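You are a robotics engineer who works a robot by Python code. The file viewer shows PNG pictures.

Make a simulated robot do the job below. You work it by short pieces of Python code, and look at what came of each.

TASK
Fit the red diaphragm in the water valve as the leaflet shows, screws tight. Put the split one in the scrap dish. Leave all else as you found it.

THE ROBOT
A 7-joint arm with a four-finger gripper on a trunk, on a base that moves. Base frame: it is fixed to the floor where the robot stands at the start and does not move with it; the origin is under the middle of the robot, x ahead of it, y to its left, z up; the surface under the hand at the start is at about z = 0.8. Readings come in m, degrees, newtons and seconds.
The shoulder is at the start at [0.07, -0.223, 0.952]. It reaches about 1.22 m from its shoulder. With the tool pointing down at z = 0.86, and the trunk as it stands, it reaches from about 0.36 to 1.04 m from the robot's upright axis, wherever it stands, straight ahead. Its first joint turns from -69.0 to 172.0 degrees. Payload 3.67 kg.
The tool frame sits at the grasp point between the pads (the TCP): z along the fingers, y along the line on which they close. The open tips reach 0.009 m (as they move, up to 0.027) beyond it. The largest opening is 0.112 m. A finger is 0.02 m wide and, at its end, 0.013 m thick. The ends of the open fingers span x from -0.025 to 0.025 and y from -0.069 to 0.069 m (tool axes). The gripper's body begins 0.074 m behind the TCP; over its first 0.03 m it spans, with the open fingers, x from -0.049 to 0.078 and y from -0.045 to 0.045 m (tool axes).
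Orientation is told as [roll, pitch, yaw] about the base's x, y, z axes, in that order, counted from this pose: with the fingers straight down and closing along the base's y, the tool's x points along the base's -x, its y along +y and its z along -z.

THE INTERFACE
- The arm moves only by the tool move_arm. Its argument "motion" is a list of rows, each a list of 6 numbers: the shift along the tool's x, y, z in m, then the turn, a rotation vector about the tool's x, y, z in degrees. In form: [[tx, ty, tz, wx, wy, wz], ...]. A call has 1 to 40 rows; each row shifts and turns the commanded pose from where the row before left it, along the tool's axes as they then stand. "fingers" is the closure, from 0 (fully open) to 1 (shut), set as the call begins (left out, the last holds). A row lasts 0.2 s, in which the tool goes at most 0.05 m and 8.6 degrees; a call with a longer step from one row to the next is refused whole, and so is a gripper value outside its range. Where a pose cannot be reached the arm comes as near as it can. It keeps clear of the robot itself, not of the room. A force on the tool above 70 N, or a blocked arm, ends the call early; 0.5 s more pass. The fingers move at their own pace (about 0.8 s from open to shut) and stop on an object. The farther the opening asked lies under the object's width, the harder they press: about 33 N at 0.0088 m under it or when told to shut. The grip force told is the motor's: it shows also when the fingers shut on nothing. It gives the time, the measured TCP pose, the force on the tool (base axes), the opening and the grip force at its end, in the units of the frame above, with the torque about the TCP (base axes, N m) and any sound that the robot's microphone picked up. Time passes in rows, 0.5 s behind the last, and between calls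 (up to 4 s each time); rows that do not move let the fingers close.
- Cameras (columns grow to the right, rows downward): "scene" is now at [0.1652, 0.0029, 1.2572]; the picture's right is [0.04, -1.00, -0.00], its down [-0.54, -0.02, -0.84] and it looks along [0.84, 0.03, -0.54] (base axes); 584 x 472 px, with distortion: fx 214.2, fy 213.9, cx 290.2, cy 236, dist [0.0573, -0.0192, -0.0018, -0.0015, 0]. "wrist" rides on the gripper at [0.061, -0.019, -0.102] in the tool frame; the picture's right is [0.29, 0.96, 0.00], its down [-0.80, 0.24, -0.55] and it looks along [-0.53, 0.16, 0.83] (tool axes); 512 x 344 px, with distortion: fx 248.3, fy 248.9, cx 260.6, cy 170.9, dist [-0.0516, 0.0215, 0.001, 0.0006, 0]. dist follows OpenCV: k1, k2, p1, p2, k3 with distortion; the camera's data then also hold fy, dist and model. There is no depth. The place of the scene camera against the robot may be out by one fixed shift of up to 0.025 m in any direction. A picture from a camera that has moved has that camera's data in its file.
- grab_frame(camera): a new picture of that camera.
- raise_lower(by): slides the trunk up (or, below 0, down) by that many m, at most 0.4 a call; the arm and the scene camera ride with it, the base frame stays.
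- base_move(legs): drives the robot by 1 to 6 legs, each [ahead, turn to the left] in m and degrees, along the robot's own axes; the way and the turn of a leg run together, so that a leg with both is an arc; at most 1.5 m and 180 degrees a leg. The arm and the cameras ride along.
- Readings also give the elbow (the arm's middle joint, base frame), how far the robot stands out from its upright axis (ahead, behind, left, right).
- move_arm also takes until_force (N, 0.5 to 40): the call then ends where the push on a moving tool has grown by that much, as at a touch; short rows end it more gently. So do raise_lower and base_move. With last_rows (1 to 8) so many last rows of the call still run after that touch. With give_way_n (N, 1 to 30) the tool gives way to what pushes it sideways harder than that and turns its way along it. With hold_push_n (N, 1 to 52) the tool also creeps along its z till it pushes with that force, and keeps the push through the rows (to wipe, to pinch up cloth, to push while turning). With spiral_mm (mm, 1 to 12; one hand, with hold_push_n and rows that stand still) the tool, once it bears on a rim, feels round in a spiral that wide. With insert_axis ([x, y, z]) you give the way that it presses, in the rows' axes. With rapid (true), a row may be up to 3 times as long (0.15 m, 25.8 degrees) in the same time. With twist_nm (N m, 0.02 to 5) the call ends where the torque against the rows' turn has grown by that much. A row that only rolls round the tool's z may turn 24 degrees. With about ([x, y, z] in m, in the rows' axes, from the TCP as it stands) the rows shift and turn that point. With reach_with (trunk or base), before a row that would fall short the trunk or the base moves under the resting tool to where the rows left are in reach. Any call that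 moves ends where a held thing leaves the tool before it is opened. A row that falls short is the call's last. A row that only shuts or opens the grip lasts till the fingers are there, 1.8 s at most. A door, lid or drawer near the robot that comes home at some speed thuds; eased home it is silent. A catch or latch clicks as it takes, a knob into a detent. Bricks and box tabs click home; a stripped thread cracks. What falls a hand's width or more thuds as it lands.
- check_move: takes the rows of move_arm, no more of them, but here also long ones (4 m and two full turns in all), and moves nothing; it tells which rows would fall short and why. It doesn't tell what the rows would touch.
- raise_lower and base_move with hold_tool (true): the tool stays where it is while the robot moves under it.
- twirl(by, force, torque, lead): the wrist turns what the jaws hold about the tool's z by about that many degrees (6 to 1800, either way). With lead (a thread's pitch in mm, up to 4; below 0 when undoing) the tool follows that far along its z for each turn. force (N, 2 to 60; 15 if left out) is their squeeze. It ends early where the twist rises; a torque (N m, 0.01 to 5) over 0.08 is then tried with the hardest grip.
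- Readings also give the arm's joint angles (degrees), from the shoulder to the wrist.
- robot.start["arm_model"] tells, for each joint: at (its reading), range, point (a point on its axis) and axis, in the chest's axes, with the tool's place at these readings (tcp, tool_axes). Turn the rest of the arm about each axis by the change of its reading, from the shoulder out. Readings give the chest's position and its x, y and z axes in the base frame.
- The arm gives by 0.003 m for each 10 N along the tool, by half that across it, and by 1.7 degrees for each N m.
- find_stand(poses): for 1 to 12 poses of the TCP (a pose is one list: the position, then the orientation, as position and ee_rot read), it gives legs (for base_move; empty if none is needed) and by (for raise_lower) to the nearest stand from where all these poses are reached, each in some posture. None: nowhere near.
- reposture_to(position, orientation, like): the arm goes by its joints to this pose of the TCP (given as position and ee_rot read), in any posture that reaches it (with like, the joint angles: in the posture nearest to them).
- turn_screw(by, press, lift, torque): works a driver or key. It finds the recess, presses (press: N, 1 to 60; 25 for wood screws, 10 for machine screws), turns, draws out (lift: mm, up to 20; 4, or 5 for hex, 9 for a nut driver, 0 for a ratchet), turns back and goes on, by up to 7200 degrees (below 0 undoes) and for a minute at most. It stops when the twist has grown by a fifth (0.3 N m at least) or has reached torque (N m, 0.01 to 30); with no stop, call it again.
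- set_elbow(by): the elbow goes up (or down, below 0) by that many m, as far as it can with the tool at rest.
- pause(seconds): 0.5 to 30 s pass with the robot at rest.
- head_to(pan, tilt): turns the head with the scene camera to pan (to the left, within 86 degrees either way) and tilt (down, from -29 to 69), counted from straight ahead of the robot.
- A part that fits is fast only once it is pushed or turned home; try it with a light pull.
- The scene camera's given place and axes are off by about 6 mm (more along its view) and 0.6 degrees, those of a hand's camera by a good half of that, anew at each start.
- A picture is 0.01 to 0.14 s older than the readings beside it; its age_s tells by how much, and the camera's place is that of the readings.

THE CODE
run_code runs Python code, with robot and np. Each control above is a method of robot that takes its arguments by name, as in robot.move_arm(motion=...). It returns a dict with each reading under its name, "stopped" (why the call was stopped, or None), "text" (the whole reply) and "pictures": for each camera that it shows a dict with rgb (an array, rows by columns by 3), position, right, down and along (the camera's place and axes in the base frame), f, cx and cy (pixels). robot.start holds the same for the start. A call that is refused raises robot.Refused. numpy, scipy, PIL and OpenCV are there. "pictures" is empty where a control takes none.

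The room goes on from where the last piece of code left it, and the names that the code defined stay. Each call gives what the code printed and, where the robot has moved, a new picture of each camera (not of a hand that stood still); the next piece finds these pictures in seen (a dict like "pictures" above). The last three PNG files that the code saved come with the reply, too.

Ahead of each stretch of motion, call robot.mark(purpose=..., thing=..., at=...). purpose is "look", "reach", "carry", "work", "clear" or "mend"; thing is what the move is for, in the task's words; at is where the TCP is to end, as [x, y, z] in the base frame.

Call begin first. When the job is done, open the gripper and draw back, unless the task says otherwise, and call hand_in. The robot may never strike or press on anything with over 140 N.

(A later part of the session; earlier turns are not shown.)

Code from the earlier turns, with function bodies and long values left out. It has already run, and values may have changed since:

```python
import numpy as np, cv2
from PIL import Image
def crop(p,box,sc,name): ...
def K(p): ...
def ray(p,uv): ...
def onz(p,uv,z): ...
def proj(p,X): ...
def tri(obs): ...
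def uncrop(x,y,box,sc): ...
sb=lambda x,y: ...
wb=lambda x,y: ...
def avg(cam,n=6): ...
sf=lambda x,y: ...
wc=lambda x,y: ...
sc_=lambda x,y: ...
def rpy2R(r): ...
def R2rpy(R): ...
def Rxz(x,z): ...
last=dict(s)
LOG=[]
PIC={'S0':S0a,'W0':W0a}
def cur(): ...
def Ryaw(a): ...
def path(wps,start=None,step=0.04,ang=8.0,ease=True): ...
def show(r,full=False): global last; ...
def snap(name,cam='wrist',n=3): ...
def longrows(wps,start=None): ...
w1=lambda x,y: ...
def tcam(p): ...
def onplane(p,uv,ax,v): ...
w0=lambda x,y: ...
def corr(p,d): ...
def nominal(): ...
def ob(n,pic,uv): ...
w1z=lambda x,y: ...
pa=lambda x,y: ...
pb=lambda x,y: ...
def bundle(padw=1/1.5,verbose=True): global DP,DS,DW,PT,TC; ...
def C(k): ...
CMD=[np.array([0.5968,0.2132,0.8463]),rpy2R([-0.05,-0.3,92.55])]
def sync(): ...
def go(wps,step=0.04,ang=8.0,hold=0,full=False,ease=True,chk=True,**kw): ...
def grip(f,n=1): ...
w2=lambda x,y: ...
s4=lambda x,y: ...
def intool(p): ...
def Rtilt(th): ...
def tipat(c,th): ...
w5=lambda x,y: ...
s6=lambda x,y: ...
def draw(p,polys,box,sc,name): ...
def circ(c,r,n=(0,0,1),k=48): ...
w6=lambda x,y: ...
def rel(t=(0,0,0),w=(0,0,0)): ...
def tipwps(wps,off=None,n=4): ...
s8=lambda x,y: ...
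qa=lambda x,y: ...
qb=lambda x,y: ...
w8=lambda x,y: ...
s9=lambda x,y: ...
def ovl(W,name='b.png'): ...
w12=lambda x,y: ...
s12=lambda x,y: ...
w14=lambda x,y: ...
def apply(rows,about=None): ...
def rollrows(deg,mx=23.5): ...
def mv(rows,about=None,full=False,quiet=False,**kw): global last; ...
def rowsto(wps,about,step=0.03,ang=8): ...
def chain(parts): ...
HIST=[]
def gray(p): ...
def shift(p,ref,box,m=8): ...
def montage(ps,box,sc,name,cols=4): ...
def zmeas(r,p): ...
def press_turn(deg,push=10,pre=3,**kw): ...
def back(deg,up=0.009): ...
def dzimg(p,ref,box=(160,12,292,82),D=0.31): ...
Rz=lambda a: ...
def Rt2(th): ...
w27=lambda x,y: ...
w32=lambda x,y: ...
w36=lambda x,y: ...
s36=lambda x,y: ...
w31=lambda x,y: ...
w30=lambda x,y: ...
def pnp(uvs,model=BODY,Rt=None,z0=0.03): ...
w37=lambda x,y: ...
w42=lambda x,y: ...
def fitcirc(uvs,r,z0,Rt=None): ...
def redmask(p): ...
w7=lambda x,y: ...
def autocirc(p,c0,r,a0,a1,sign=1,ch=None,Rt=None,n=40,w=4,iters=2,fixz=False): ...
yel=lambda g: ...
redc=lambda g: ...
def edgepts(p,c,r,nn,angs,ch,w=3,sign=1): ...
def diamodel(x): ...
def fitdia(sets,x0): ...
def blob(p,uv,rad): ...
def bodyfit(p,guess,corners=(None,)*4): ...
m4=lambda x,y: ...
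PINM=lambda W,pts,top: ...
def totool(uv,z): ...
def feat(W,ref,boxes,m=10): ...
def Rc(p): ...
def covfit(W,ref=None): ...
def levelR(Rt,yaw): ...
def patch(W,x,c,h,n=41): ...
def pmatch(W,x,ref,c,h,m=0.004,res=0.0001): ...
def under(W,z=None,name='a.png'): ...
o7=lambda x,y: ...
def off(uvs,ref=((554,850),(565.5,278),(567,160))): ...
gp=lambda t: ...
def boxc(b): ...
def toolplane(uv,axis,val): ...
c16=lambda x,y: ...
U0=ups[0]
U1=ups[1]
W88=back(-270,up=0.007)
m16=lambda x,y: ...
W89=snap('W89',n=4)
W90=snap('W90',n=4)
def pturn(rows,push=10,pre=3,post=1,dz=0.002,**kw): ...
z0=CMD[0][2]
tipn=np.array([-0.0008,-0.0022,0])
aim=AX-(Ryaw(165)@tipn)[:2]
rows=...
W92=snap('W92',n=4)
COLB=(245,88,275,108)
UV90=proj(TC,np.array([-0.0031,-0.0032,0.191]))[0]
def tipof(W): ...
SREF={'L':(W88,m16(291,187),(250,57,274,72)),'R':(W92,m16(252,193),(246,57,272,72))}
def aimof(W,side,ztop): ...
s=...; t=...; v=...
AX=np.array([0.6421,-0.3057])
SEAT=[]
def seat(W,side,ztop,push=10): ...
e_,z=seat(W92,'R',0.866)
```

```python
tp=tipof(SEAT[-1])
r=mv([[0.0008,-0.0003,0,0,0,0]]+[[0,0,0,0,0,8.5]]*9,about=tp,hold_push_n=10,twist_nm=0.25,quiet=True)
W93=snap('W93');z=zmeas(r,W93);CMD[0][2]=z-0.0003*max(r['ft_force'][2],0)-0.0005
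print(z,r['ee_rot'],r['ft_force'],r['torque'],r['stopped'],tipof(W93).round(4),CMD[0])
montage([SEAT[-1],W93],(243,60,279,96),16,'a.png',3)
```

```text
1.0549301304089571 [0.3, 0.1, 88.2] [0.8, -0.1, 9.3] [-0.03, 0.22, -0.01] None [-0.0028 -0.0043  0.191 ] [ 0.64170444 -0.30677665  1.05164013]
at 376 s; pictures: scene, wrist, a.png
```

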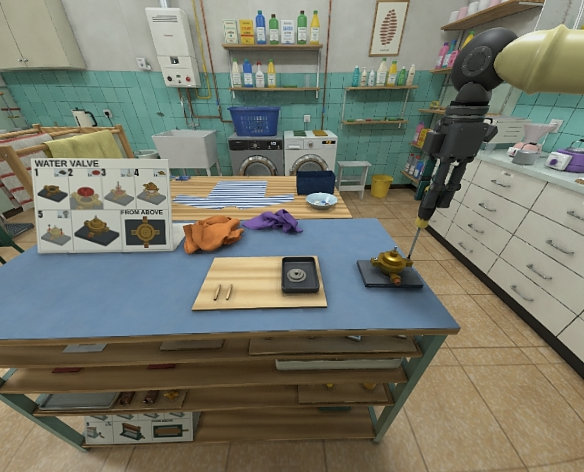

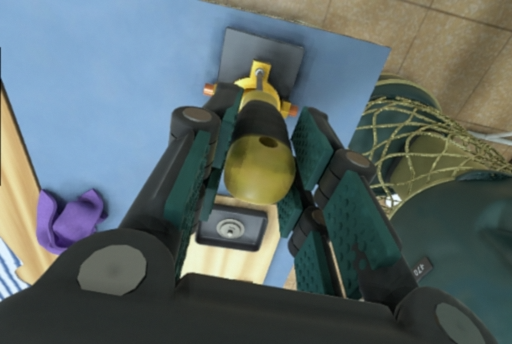

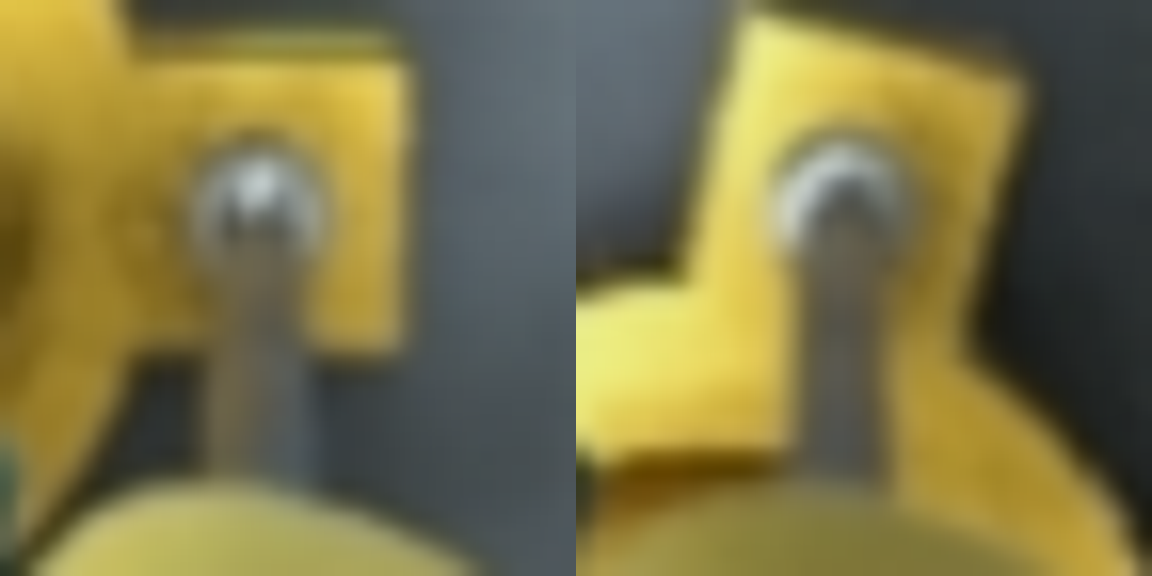

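```python
yaw=R2rpy(CMD[1])[2];print(yaw)
z,sh,r=pturn(rollrows(yaw+105),push=10,pre=0,dz=0,twist_nm=0.25);WR0=HIST[-1][1]
def back2(up=0.0085,pre=(0.0013,0.0016)):
    z0=CMD[0][2];yaw=R2rpy(CMD[1])[2];aim=AX+(Ryaw(165)@np.r_[pre,0])[:2]
    r=mv(chain([('to',[([*CMD[0][:2],z0+0.006],None),([*aim,z0+up],None)],0.005),('roll',-((165-yaw)%360))]),quiet=True)
    p=avg('wrist',3);p['tcp'],p['Rt']=cur();return p
H=back2();s,t,v,z=aimof(H,'R',0.8655);print(s.round(4),t.round(4),(s-t).round(4),v,z)
montage([WR0,H],(243,60,279,96),16,'a.png',3)
```

```text
88.500000421784
t 378.9 z 1.0546 xy [0.6425, -0.3033] rot [0.5, -0.1, -105.1] F [1.1, 0.4, 9.9] T [0.13, -0.26, 0.03] open 0.032 collar [-0.5  1.7] 0.78 None {}
[-0.0003 -0.0019] [-0.0009 -0.0014] [ 0.0006 -0.0005] 0.9812543988227844 1.059213039682342
at 383 s; pictures: scene, wrist, a.png
```

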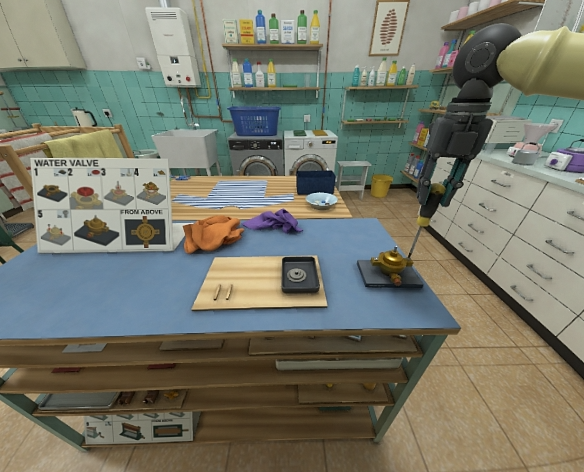

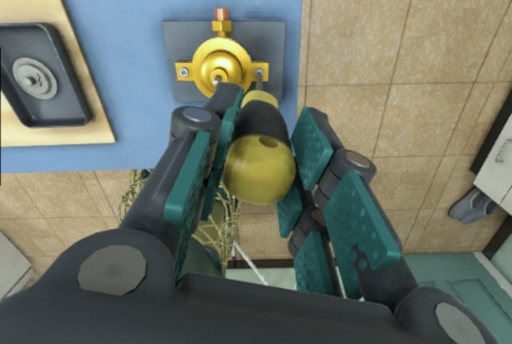

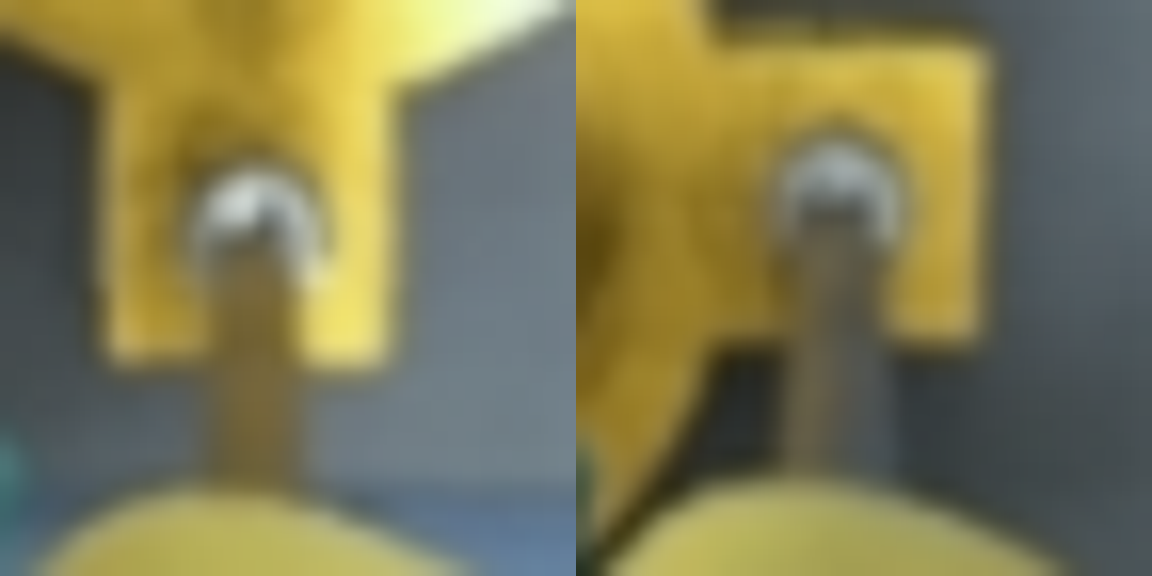

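```python
def strokes(H,side,zprev,n,ref,box,lim=0.25,zstop=0.0,push=10):
    ims=[]
    for i in range(n):
        ztop=zprev-0.1887
        e_,z=seat(H,side,ztop,push);ims.append(SEAT[-1])
        if e_>0.0014 or z>zprev+0.0016: print('not seated');H=None;break
        z,sh,r=pturn(rollrows(270) if zprev>1.0525 else [[0,0,0,0,0,15]]*18,push=push,pre=0,dz=0,twist_nm=lim);ims.append(HIST[-1][1])
        print('   sink',round(float(dzimg(HIST[-1][1],ref,box=box,D=0.33)),2))
        zprev=z
        if r['stopped'] or z<zstop or i==n-1: H=None;break
        H=back2();ims.append(H)
    montage(ims,(243,60,279,96),12,'a.png',3);return zprev
crop(WR0,(180,0,340,120),8,'b.png')
zR=strokes(H,'R',1.0546,2,WR0,(215,8,305,84))
```

```text
aim [ 0.7 -0.5] gap 2.3 0.98
  pressed t 383.8 z 1.0533 F [-0.3, -0.2, 10.1] off [ 1.3 -0.9] tip [-0.9 -1.4] 0.97
not seated
at 384 s; pictures: scene, wrist, b.png, a.png
```

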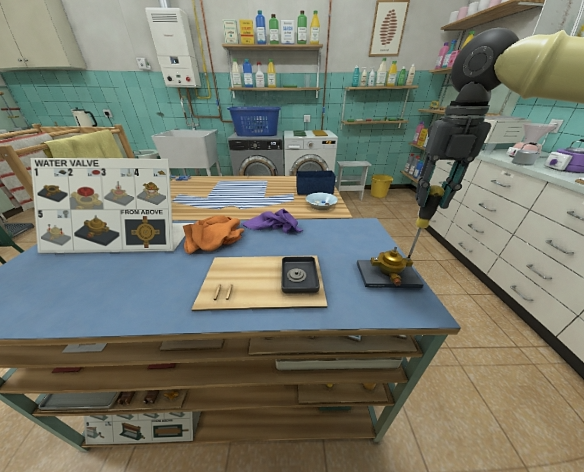

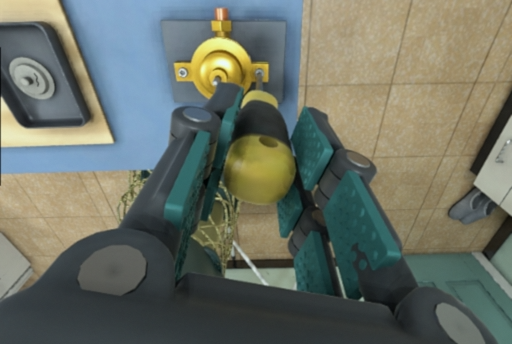

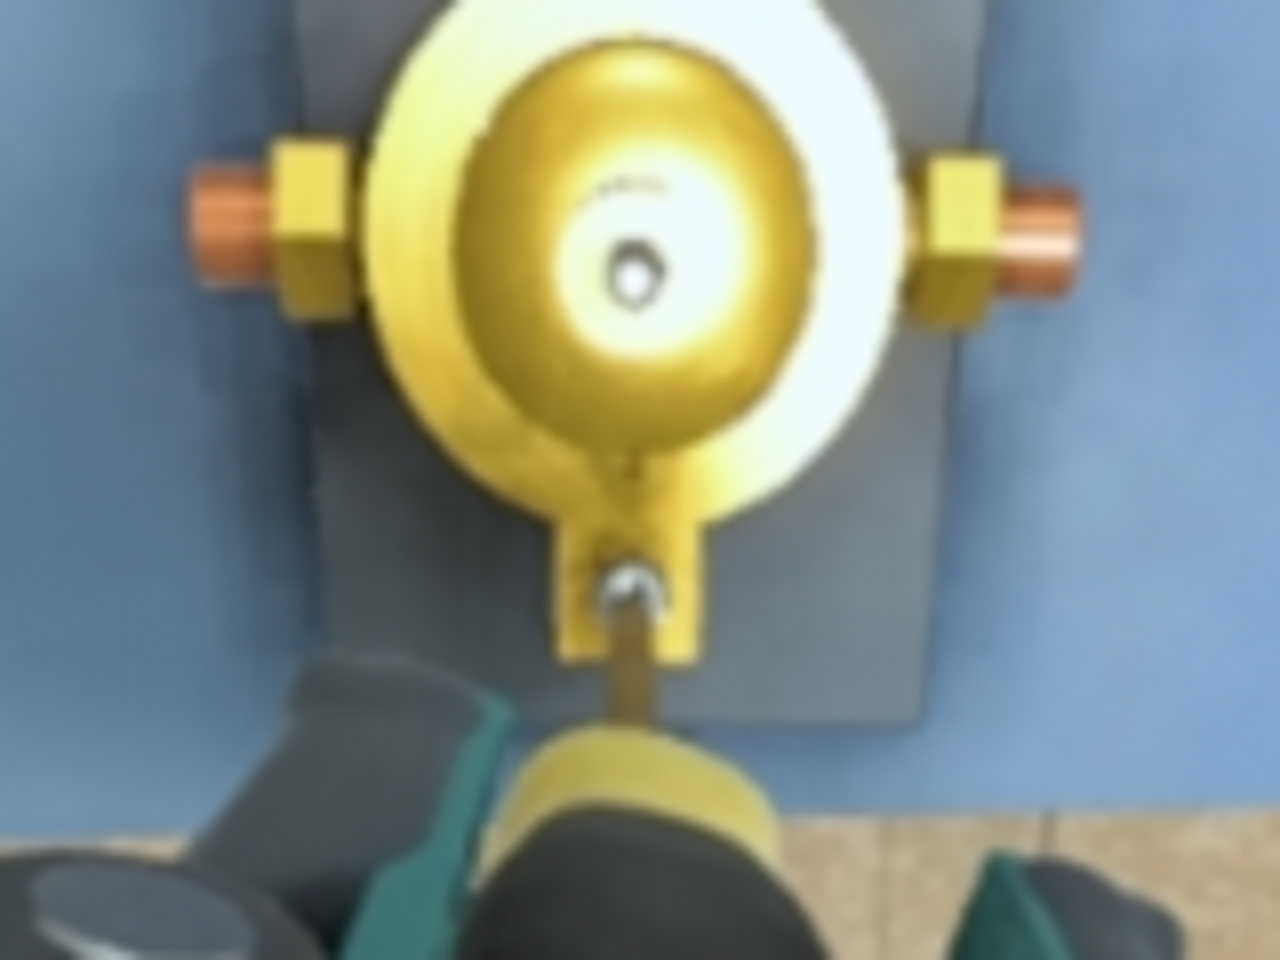

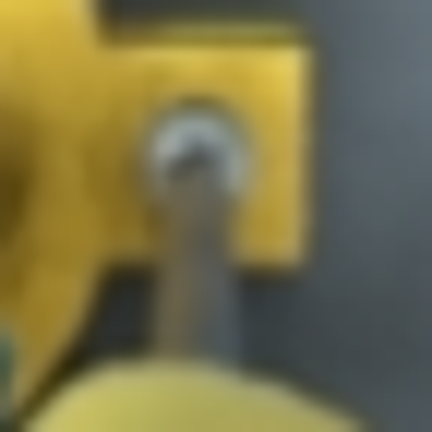

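```python
BIAS={'R':np.array([0.0010,-0.0008]),'L':np.zeros(2)}
def aimof(W,side,ztop):
    ref,uv,box=SREF[side];sh,v=shift(W,ref,box);z=zmeas({'position':W['tcp']},W)
    s=totool(uv+sh,z-ztop);t=tipof(W);return s[:2]-BIAS[side],t[:2],v,z
RB=(200,10,318,86)
z,sh,r=pturn(rollrows(270),push=10,pre=0,dz=0,twist_nm=0.25);print('   sink',round(float(dzimg(HIST[-1][1],WR0,box=RB,D=0.31)),2))
if not r['stopped']:
    H=back2(pre=(0.0012,0.0012));zR=strokes(H,'R',z,2,WR0,RB)
```

```text
t 388.2 z 1.0533 xy [0.6418, -0.3035] rot [0.6, 0.4, -105.2] F [1.7, 0.0, 8.7] T [0.06, -0.24, 0.02] open 0.032 collar [-0.3  1.8] 0.77 None {}
   sink -0.1
  aim [ 0.  -0.8] gap 0.3 0.97
  pressed t 393.7 z 1.0537 F [0.6, -0.4, 9.8] off [-0.2  0.1] tip [-2.1 -1. ] 0.97
t 398.3 z 1.0527 xy [0.6419, -0.3067] rot [0.0, 0.1, -99.4] F [-1.0, -0.3, 0.4] T [0.01, 0.16, 0.0] open 0.032 collar [0.  0.7] 0.81 stopped in row 15: the arm was blocked (arm near the robot's body); the commanded pose is now the measured one {}
   sink -3.38
at 398 s; pictures: scene, wrist, a.png
```

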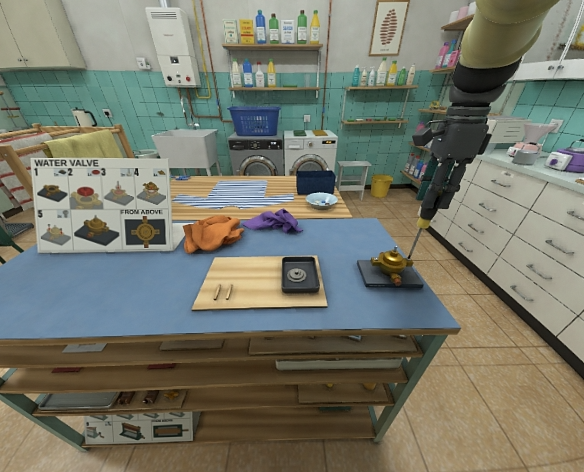

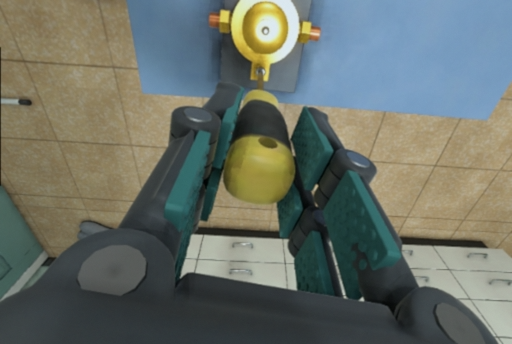

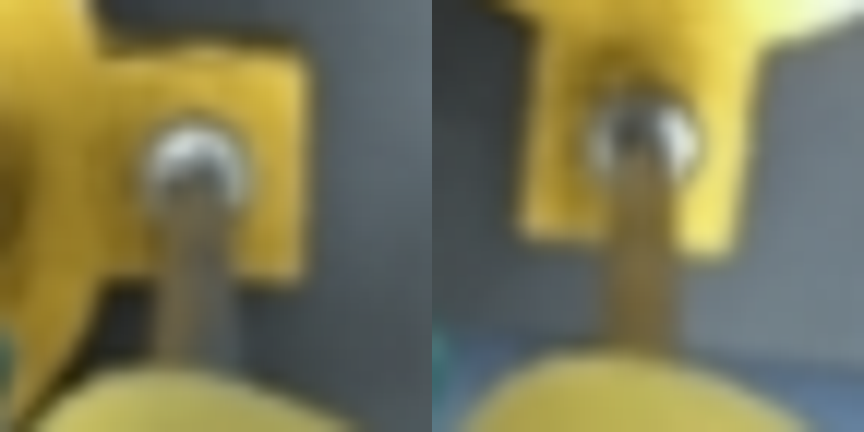

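```python
print(last['text'])
for l in LOG[-22:]: print(l['t'],l['ee_rot'],l['joint angles'],l['elbow'],l['ft_force'],l['stopped'])
print(robot.start['arm_model'])
S94=snap('S94','scene');Image.fromarray(S94['rgb']).resize((1168,944),Image.BICUBIC).save('b.png')
```

```text
t: 398.3
position: [0.6419, -0.3067, 1.0527]
ee_rot: [0.0, 0.1, -99.4]
ft_force: [-1.0, -0.3, 0.4]
torque: [0.01, 0.16, 0.0]
opening: 0.032
gripper_force: 32.5
joint angles: [164.3, -16.4, -24.7, 105.7, 23.0, -67.8, 69.2]
elbow: [0.2367, -0.0903, 1.4247]
joints allow a turn about the tool's z of: [0.0, -260.0]
trunk travel left (down, up): [-0.397, 0.443]
robot x, y, heading: [-0.0006, -0.0013, -0.3]
stands out: [0.705, 0.28, 0.3, 0.368]
chest position: [0.0006, -0.0016, 0.9484]
chest axes: [[1.0, 0.0, -0.0001], [0.0, 1.0, 0.0002], [0.0001, -0.0002, 1.0]]
head pan, tilt: [2.2, 32.9]
stops so far: 1
stopped in row 15: the arm was blocked (arm near the robot's body); the commanded pose is now the measured one
329.6 [0.4, 0.0, -105.1] [166.5, 21.7, 20.0, 106.6, -26.8, -69.1, 131.2] [0.2178, -0.4035, 1.415] [0.7, -0.3, 10.0] None
333.1 [0.2, -0.1, 165.0] [134.1, 48.2, 71.9, 106.0, -58.4, -97.8, -109.7] [0.3463, -0.5886, 1.1988] [0.4, 0.4, 0.2] None
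338.0 [0.3, 0.3, -105.2] [169.4, 10.8, 9.5, 106.7, -13.4, -64.7, 118.5] [0.2003, -0.316, 1.4474] [1.5, 0.1, 8.0] None
341.8 [-0.1, 0.0, 164.5] [139.3, 47.1, 64.7, 106.4, -56.0, -93.9, -111.5] [0.3277, -0.5813, 1.2297] [0.5, -0.3, -1.5] None
346.8 [0.2, 0.1, -105.2] [170.3, 1.9, 2.1, 106.3, -2.4, -63.8, 108.0] [0.1953, -0.2398, 1.4535] [1.4, 0.5, 9.8] None
350.4 [0.3, 0.2, 164.6] [139.6, 46.8, 64.5, 106.2, -56.0, -94.1, -111.6] [0.3282, -0.5819, 1.2294] [-0.4, 0.4, -0.7] None
355.4 [0.2, 0.1, -105.3] [170.3, 1.7, 1.9, 106.6, -2.2, -63.6, 107.8] [0.195, -0.2344, 1.4593] [0.9, 0.5, 9.9] None
359.1 [0.0, 0.0, 164.6] [139.1, 47.2, 65.0, 106.4, -56.1, -94.1, -111.4] [0.3309, -0.5819, 1.2254] [-0.6, -0.8, 0.2] None
360.1 [0.0, 0.0, 164.5] [139.0, 47.1, 64.8, 105.9, -56.3, -94.2, -111.9] [0.33, -0.5827, 1.2245] [-0.5, 0.4, -0.4] None
361.5 [0.1, 0.1, 165.0] [138.9, 47.3, 64.5, 106.3, -56.6, -93.8, -112.3] [0.3308, -0.5853, 1.2245] [-1.0, -0.9, 9.6] None
362.7 [0.8, 0.3, 164.9] [139.1, 46.8, 64.4, 106.7, -56.7, -93.9, -111.6] [0.3295, -0.5774, 1.2255] [-0.7, -2.6, 9.0] None
367.1 [0.6, 0.2, -105.3] [170.3, 2.2, 2.4, 107.0, -2.9, -62.8, 108.5] [0.1954, -0.241, 1.4545] [0.6, -0.5, 9.8] None
371.8 [0.2, 0.1, 164.7] [139.1, 54.5, 65.2, 105.1, -60.0, -99.4, -117.8] [0.2966, -0.6284, 1.1918] [0.7, 0.4, -0.3] None
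373.0 [0.4, 0.1, 164.7] [138.9, 54.5, 64.8, 105.4, -60.2, -98.9, -117.7] [0.2981, -0.6252, 1.191] [-0.8, 0.0, 9.3] None
375.6 [0.3, 0.1, 88.2] [148.9, 50.8, 50.8, 105.5, -55.0, -92.3, -45.3] [0.2718, -0.6108, 1.2382] [0.8, -0.1, 9.3] None
378.9 [0.5, -0.1, -105.1] [170.1, 17.2, 5.4, 105.9, -19.8, -66.2, 115.7] [0.1906, -0.3739, 1.4332] [1.1, 0.4, 9.9] None
382.7 [0.2, 0.1, 164.6] [142.6, 53.5, 60.1, 105.3, -58.5, -96.9, -119.0] [0.2881, -0.6217, 1.2042] [0.7, -0.4, -0.5] None
383.8 [0.2, 0.0, 164.7] [142.5, 53.5, 59.9, 105.5, -58.6, -96.6, -119.1] [0.2903, -0.6198, 1.2038] [-0.3, -0.2, 10.1] None
388.2 [0.6, 0.4, -105.2] [170.5, 10.8, -0.3, 105.9, -11.5, -64.3, 108.1] [0.1952, -0.3191, 1.4466] [1.7, 0.0, 8.7] None
392.5 [0.2, 0.1, 164.5] [169.8, 2.2, -7.5, 105.4, -1.1, -64.1, -171.8] [0.195, -0.2465, 1.4506] [-0.2, 0.0, -0.9] None
393.7 [0.1, 0.3, 165.0] [169.7, 2.5, -7.2, 105.7, -1.4, -63.5, -171.9] [0.2018, -0.2512, 1.4524] [0.6, -0.4, 9.8] None
398.3 [0.0, 0.1, -99.4] [164.3, -16.4, -24.7, 105.7, 23.0, -67.8, 69.2] [0.2367, -0.0903, 1.4247] [-1.0, -0.3, 0.4] stopped in row 15: the arm was blocked (arm near the robot's body); the commanded pose is now the measured one
{'at': [165.26, -1.17, 26.63, 99.82, -6.03, -66.55, 28.48], 'range': [[-66.0, 170.0], [-23.0, 147.0], [-147.0, 147.0], [2.0, 144.0], [-164.0, 164.0], [-115.0, 115.0], [-172.0, 172.0]], 'point': [[0.0699, -0.136, 0.0001], [0.0699, -0.2213, 0.0001], [0.1095, -0.2181, 0.151], [0.2336, -0.1942, 0.4943], [0.3719, -0.1234, 0.4666], [0.6351, 0.0196, 0.3368], [0.6351, 0.0195, 0.2818]], 'axis': [[0.0, -1.0, 0.0002], [0.9671, 0.0, -0.2542], [0.2542, 0.0206, 0.9669], [-0.4381, 0.8938, 0.0961], [0.8063, 0.438, -0.3976], [0.4774, -0.8787, 0.0003], [0.0004, -0.0001, -1.0]], 'slides': [False, False, False, False, False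, False, False], 'tcp': [0.6352, 0.0195, 0.1153], 'tool_axes': [[-1.0, -0.0006, -0.0004], [-0.0006, 1.0, -0.0001], [0.0004, -0.0001, -1.0]]}
at 398 s; pictures: b.png
```

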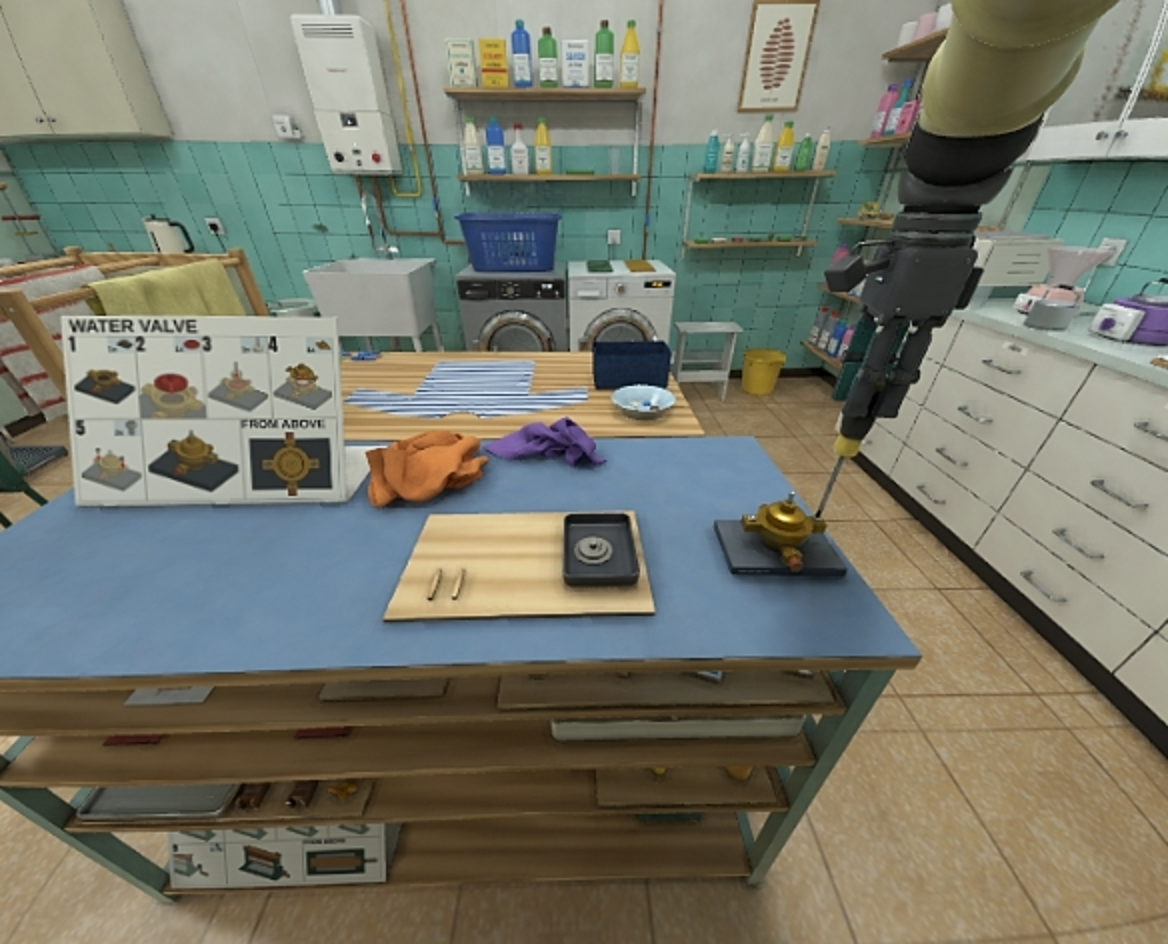

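```python
robot.mark(purpose='mend',thing='arm posture, screwdriver lifted over the right screw',at=[0.642,-0.306,1.066])
sync();CMD[1]=cur()[1]
rows=path([(CMD[0]+[0,0,0.014],Ryaw(-90))],start=tuple(CMD),step=0.007)
print(robot.check_move(motion=rows)['text'])
r=mv(rows)
r=show(robot.raise_lower(by=0.07,hold_tool=True),True)
```

```text
every row is in reach
{'t': 400.1, 'position': [0.6421, -0.3074, 1.0663], 'ee_rot': [0.4, 0.1, -90.1], 'ft_force': [-0.3, 0.0, -1.5], 'torque': [-0.03, -0.01, -0.02], 'opening': 0.032, 'gripper_force': 32.7, 'joint angles': [165.8, -14.4, -22.9, 104.8, 20.3, -68.2, 62.6], 'elbow': [0.2266, -0.1054, 1.4317]} {'stopped': None, "joints allow a turn about the tool's z of": [0.0, -250.0], 'stops so far': 1}
  err mm [ 0.2 -0.7 -0.4] deg [ 0.1 -0.4 -0.1]
t: 401.9
position: [0.6424, -0.306, 1.0644]
ee_rot: [0.4, 0.2, -90.1]
ft_force: [-0.2, 0.5, -0.8]
torque: [-0.01, -0.02, -0.01]
opening: 0.032
gripper_force: 32.5
joint angles: [162.6, -14.1, -21.7, 109.8, 22.4, -60.2, 61.1]
elbow: [0.2537, -0.1075, 1.4927]
trunk travel left (down, up): [-0.467, 0.373]
robot x, y, heading: [-0.0006, -0.0013, -0.3]
stands out: [0.707, 0.28, 0.3, 0.369]
chest position: [-0.0002, -0.0017, 1.0202]
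chest axes: [[1.0, 0.0, -0.0002], [0.0, 1.0, 0.0003], [0.0002, -0.0003, 1.0]]
head pan, tilt: [2.2, 32.9]
stops so far: 1
at 402 s; pictures: scene, wrist
```

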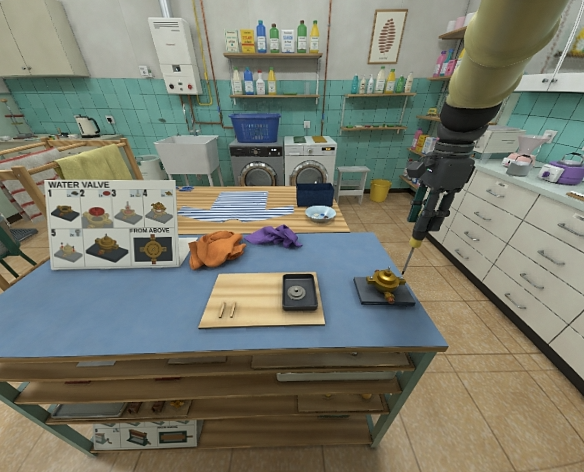

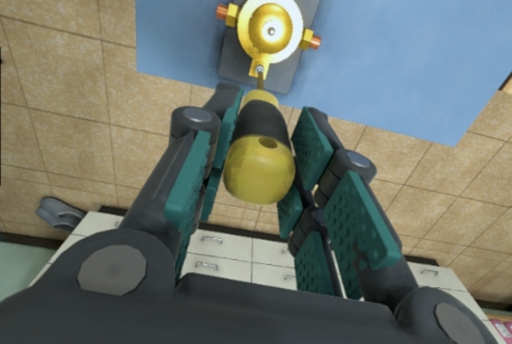

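```python
CMD[0]=np.array([0.6422,-0.3065,1.0652]);CMD[1]=Ryaw(-90)
rows=rollrows(-255);print(robot.check_move(motion=rows)['text'])
r=mv(rows+[[0]*6])
H=avg('wrist',3);H['tcp'],H['Rt']=cur();s,t,v,z=aimof(H,'R',0.8638);print(s.round(4),t.round(4),(s-t).round(4),v,z)
montage([W92,H],(243,60,279,96),16,'a.png',3)
```

```text
every row is in reach
{'t': 405.0, 'position': [0.6412, -0.3071, 1.0667], 'ee_rot': [-0.3, 0.1, 165.0], 'ft_force': [0.4, -0.1, 0.6], 'torque': [0.01, 0.01, 0.04], 'opening': 0.032, 'gripper_force': 32.7, 'joint angles': [158.9, 42.5, 29.3, 109.7, -48.3, -76.1, -129.3], 'elbow': [0.2407, -0.5612, 1.3767]} {'stopped': None, "joints allow a turn about the tool's z of": [260.0, -50.0], 'stops so far': 1}
  err mm [-1.  -0.6  1.5] deg [ 0.3 -0.2  0. ]
[-0.0025 -0.0008] [ 0.0003 -0.0007] [-0.0028 -0.0001] 0.9688560962677002 1.0667318255432618
at 405 s; pictures: scene, wrist, a.png
```

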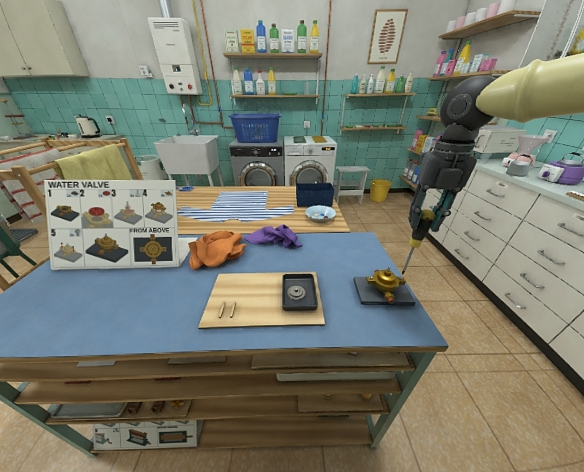

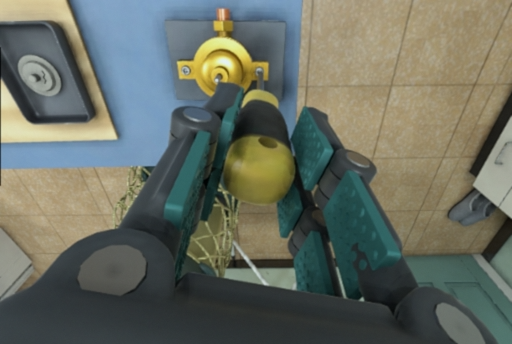

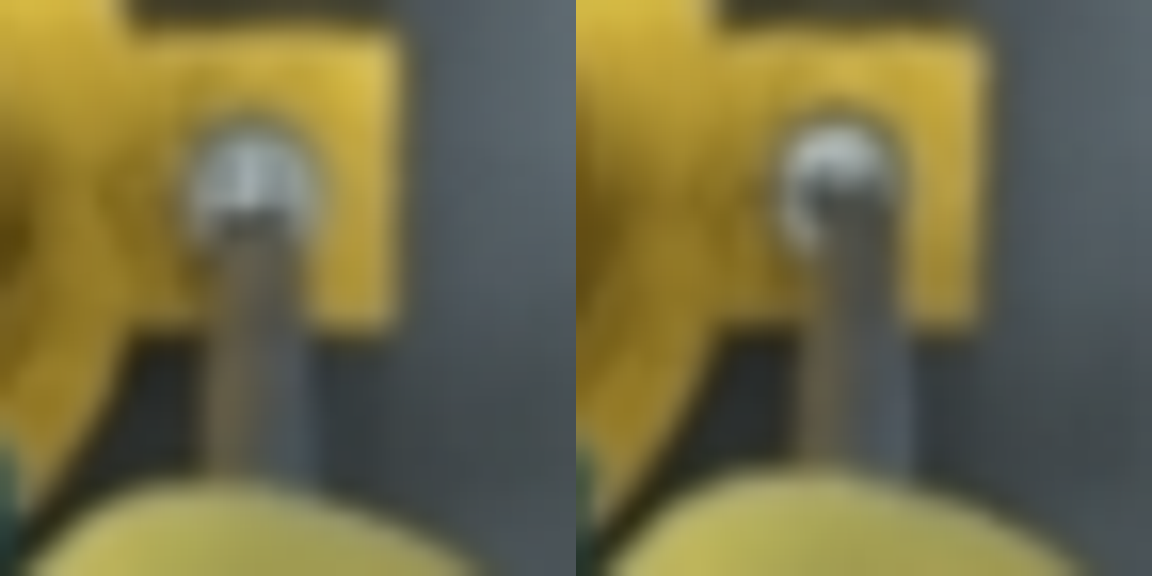

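```python
robot.mark(purpose='work',thing='right screw of the water valve',at=[0.642,-0.306,1.051])
w=CMD[1].T@np.array([-0.25,0.25,0])
r=mv([[-0.0014,-0.0002,0.0045,w[0]/2,w[1]/2,0]]*2+[[0]*6],about=[0,0,0.191]);CMD[1]=Ryaw(165)
H=avg('wrist',3);H['tcp'],H['Rt']=cur();s,t,v,z=aimof(H,'R',0.8638);print(s.round(4),t.round(4),(s-t).round(4),v,z)
AX=CMD[0][:2]+(CMD[1]@np.r_[s,0])[:2];print(AX)
montage([W92,H],(243,60,279,96),16,'a.png',3)
```

```text
{'t': 405.8, 'position': [0.6388, -0.305, 1.0557], 'ee_rot': [0.3, 0.3, 165.0], 'ft_force': [-0.1, 0.9, -1.1], 'torque': [0.01, -0.02, 0.03], 'opening': 0.032, 'gripper_force': 32.5, 'joint angles': [158.8, 42.3, 29.0, 110.8, -48.9, -75.1, -128.5], 'elbow': [0.2426, -0.5591, 1.3767]} {'stopped': None, "joints allow a turn about the tool's z of": [260.0, -50.0], 'stops so far': 1}
  err mm [-1.6 -0.4 -0.5] deg [-0.1 -0.5  0. ]
[ 0.0009 -0.001 ] [ 0.0003 -0.0007] [ 0.0006 -0.0003] 0.9616543054580688 1.0560728620142963
[ 0.64158277 -0.30384718]
at 406 s; pictures: scene, wrist, a.png
```

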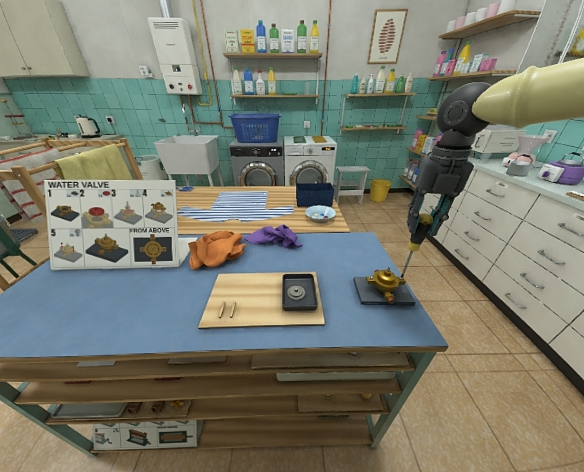

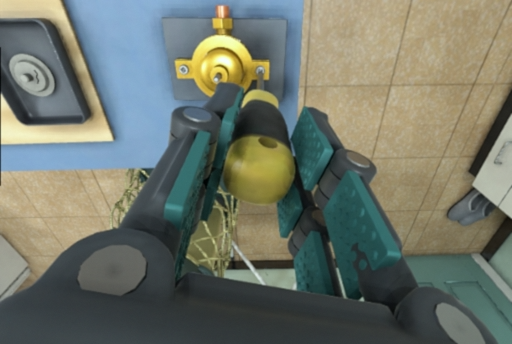

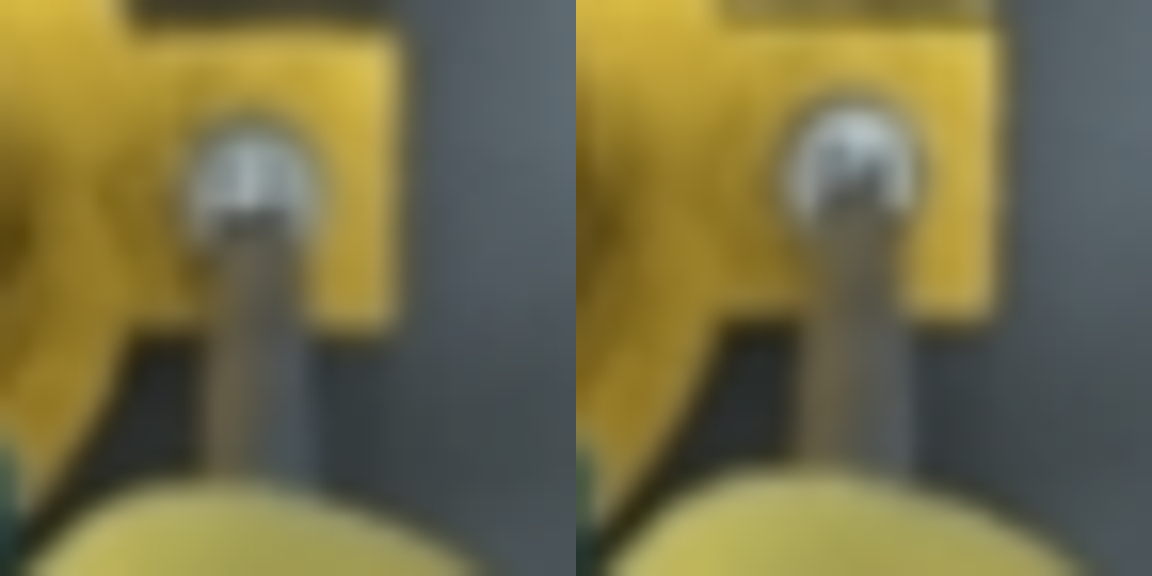

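```python
r=mv([[0.0006,-0.0003,0.0003,0,0,-6],[0,0,0.001,0,0,0]]+[[0]*6]*3,hold_push_n=12,quiet=True)
p=avg('wrist',3);p['tcp'],p['Rt']=cur();z=zmeas(r,p);CMD[0][2]=z-0.0003*max(r['ft_force'][2],0)-0.0005;print(z,r['ft_force'],r['ee_rot'])
ims=[p]
if z<1.0537:
    AX=CMD[0][:2]+(CMD[1]@np.array([0.0003,-0.0007,0]))[:2];print(AX)
    z,sh,r=pturn([[0,0,0,0,0,15]]*18,push=12,pre=0,dz=0,twist_nm=0.25);ims.append(HIST[-1][1]);print(r['elbow'],r['joint angles'])
montage(ims,(243,60,279,96),16,'a.png',3)
```

```text
1.0527990573135 [-0.3, 0.3, 10.6] [0.1, 0.1, 171.0]
[ 0.64148552 -0.30378642]
t 411.4 z 1.0518 xy [0.6415, -0.303] rot [0.5, 0.1, -98.8] F [1.6, -0.4, 12.1] T [0.05, -0.22, 0.03] open 0.032 collar [-0.7  1.2] 0.81 None {}
[0.2607, -0.0986, 1.4893] [161.5, -15.4, -22.5, 110.8, 24.6, -59.0, 68.0]
at 411 s; pictures: scene, wrist, a.png
```

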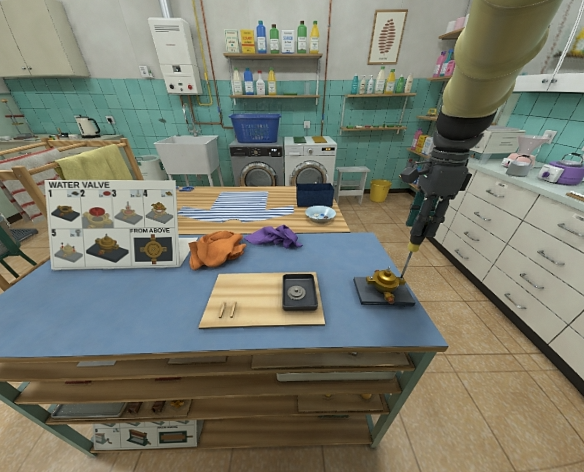

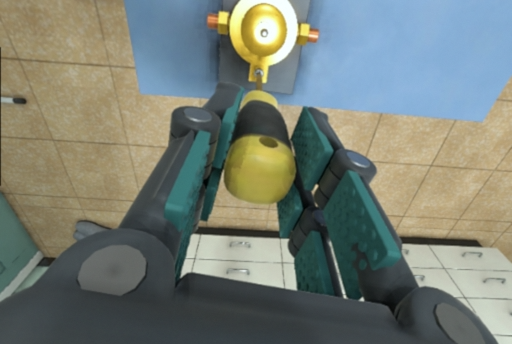

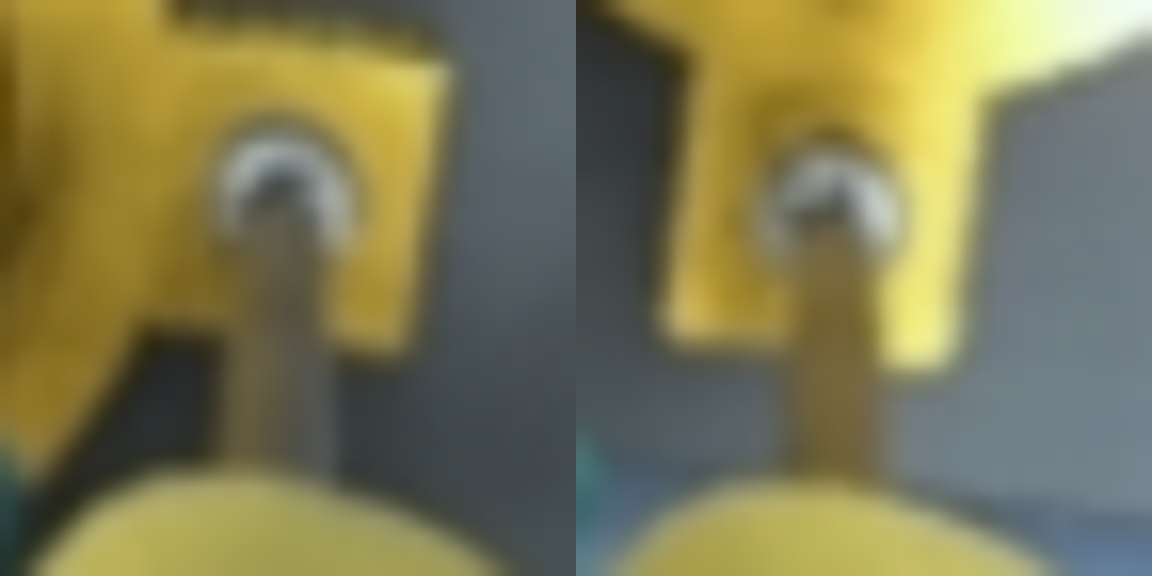

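```python
def aimof(W,side,ztop):
    ref,uv,box=SREF[side];dy=R2rpy(W['Rt'])[2]-R2rpy(ref['Rt'])[2];dy=(dy+180)%360-180
    M=cv2.getRotationMatrix2D((float(uv[0]),float(uv[1])),-dy,1.0);rr=dict(rgb=cv2.warpAffine(ref['rgb'],M,(512,344),flags=cv2.INTER_CUBIC))
    sh,v=shift(W,rr,box);z=zmeas({'position':W['tcp']},W)
    s=totool(uv+sh,z-ztop);t=tipof(W);return s[:2]-BIAS[side],t[:2],v,z
print([np.round(q,4) for q in aimof(p,'R',0.864)])
def back2(yaw0=171,up=0.009,pre=(0.0005,0.001)):
    z0=CMD[0][2];yaw=R2rpy(CMD[1])[2];aim=AX+(Ryaw(yaw0)@np.r_[pre,0])[:2]
    r=mv(chain([('to',[([*CMD[0][:2],z0+0.007],None),([*aim,z0+up],None)],0.005),('roll',-((yaw0-yaw)%360))]),quiet=True)
    p=avg('wrist',3);p['tcp'],p['Rt']=cur();print('  back',r['ee_rot'],'elbow',r['elbow'],r['stopped']);return p
H=back2();s,t,v,z=aimof(H,'R',0.863);print(s.round(4),t.round(4),(s-t).round(4),v,z)
montage([p,H],(243,60,279,96),16,'a.png',3)
```

```text
[array([ 0.0004, -0.0002]), array([ 0.0002, -0.0011]), np.float64(0.9309), np.float64(1.0529)]
  back [0.3, -0.1, 171.0] elbow [0.2509, -0.5744, 1.3593] None
[-0.0007 -0.0013] [-0.0009 -0.0014] [0.0002 0.0001] 0.9680247902870178 1.0545858058057356
at 415 s; pictures: scene, wrist, a.png
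```

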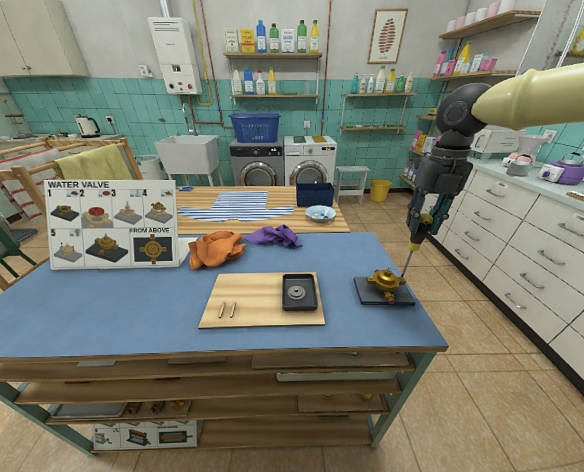

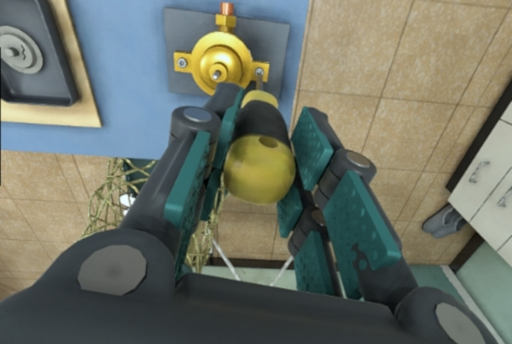

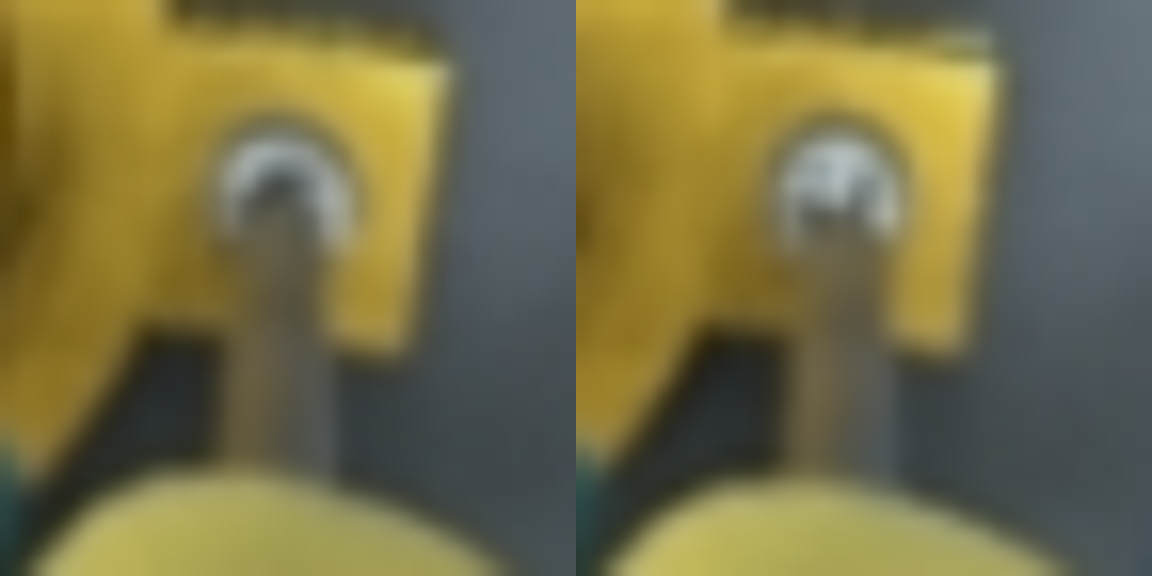

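```python
def half(H,side,zprev,lim=0.25,push=12,deg=180,rate=10):
    e_,z=seat(H,side,zprev-0.1887,push);ims=[SEAT[-1]];r=None
    if e_>0.0015 or z>zprev+0.0016: print('not seated')
    else:
        z,sh,r=pturn([[0,0,0,0,0,rate]]*int(round(deg/rate)),push=push,pre=0,dz=0,twist_nm=lim);ims.append(HIST[-1][1]);print('  elbow',r['elbow'])
    montage(ims,(243,60,279,96),16,'a.png',3);return z,r
z,r=half(H,'R',1.0518)
```

```text
aim [0.2 0.1] gap 0.5 0.97
  pressed t 416.2 z 1.0521 F [0.5, 0.2, 12.1] off [0.2 0.7] tip [-0.9 -1.4] 0.93
t 420.8 z 1.0515 xy [0.6418, -0.3041] rot [0.0, -0.6, -8.9] F [0.9, 0.2, 11.8] T [0.13, -0.25, 0.02] open 0.032 collar [-0.8  0.2] 0.88 None {}
  elbow [0.2226, -0.284, 1.5114]
at 421 s; pictures: scene, wrist, a.png
```

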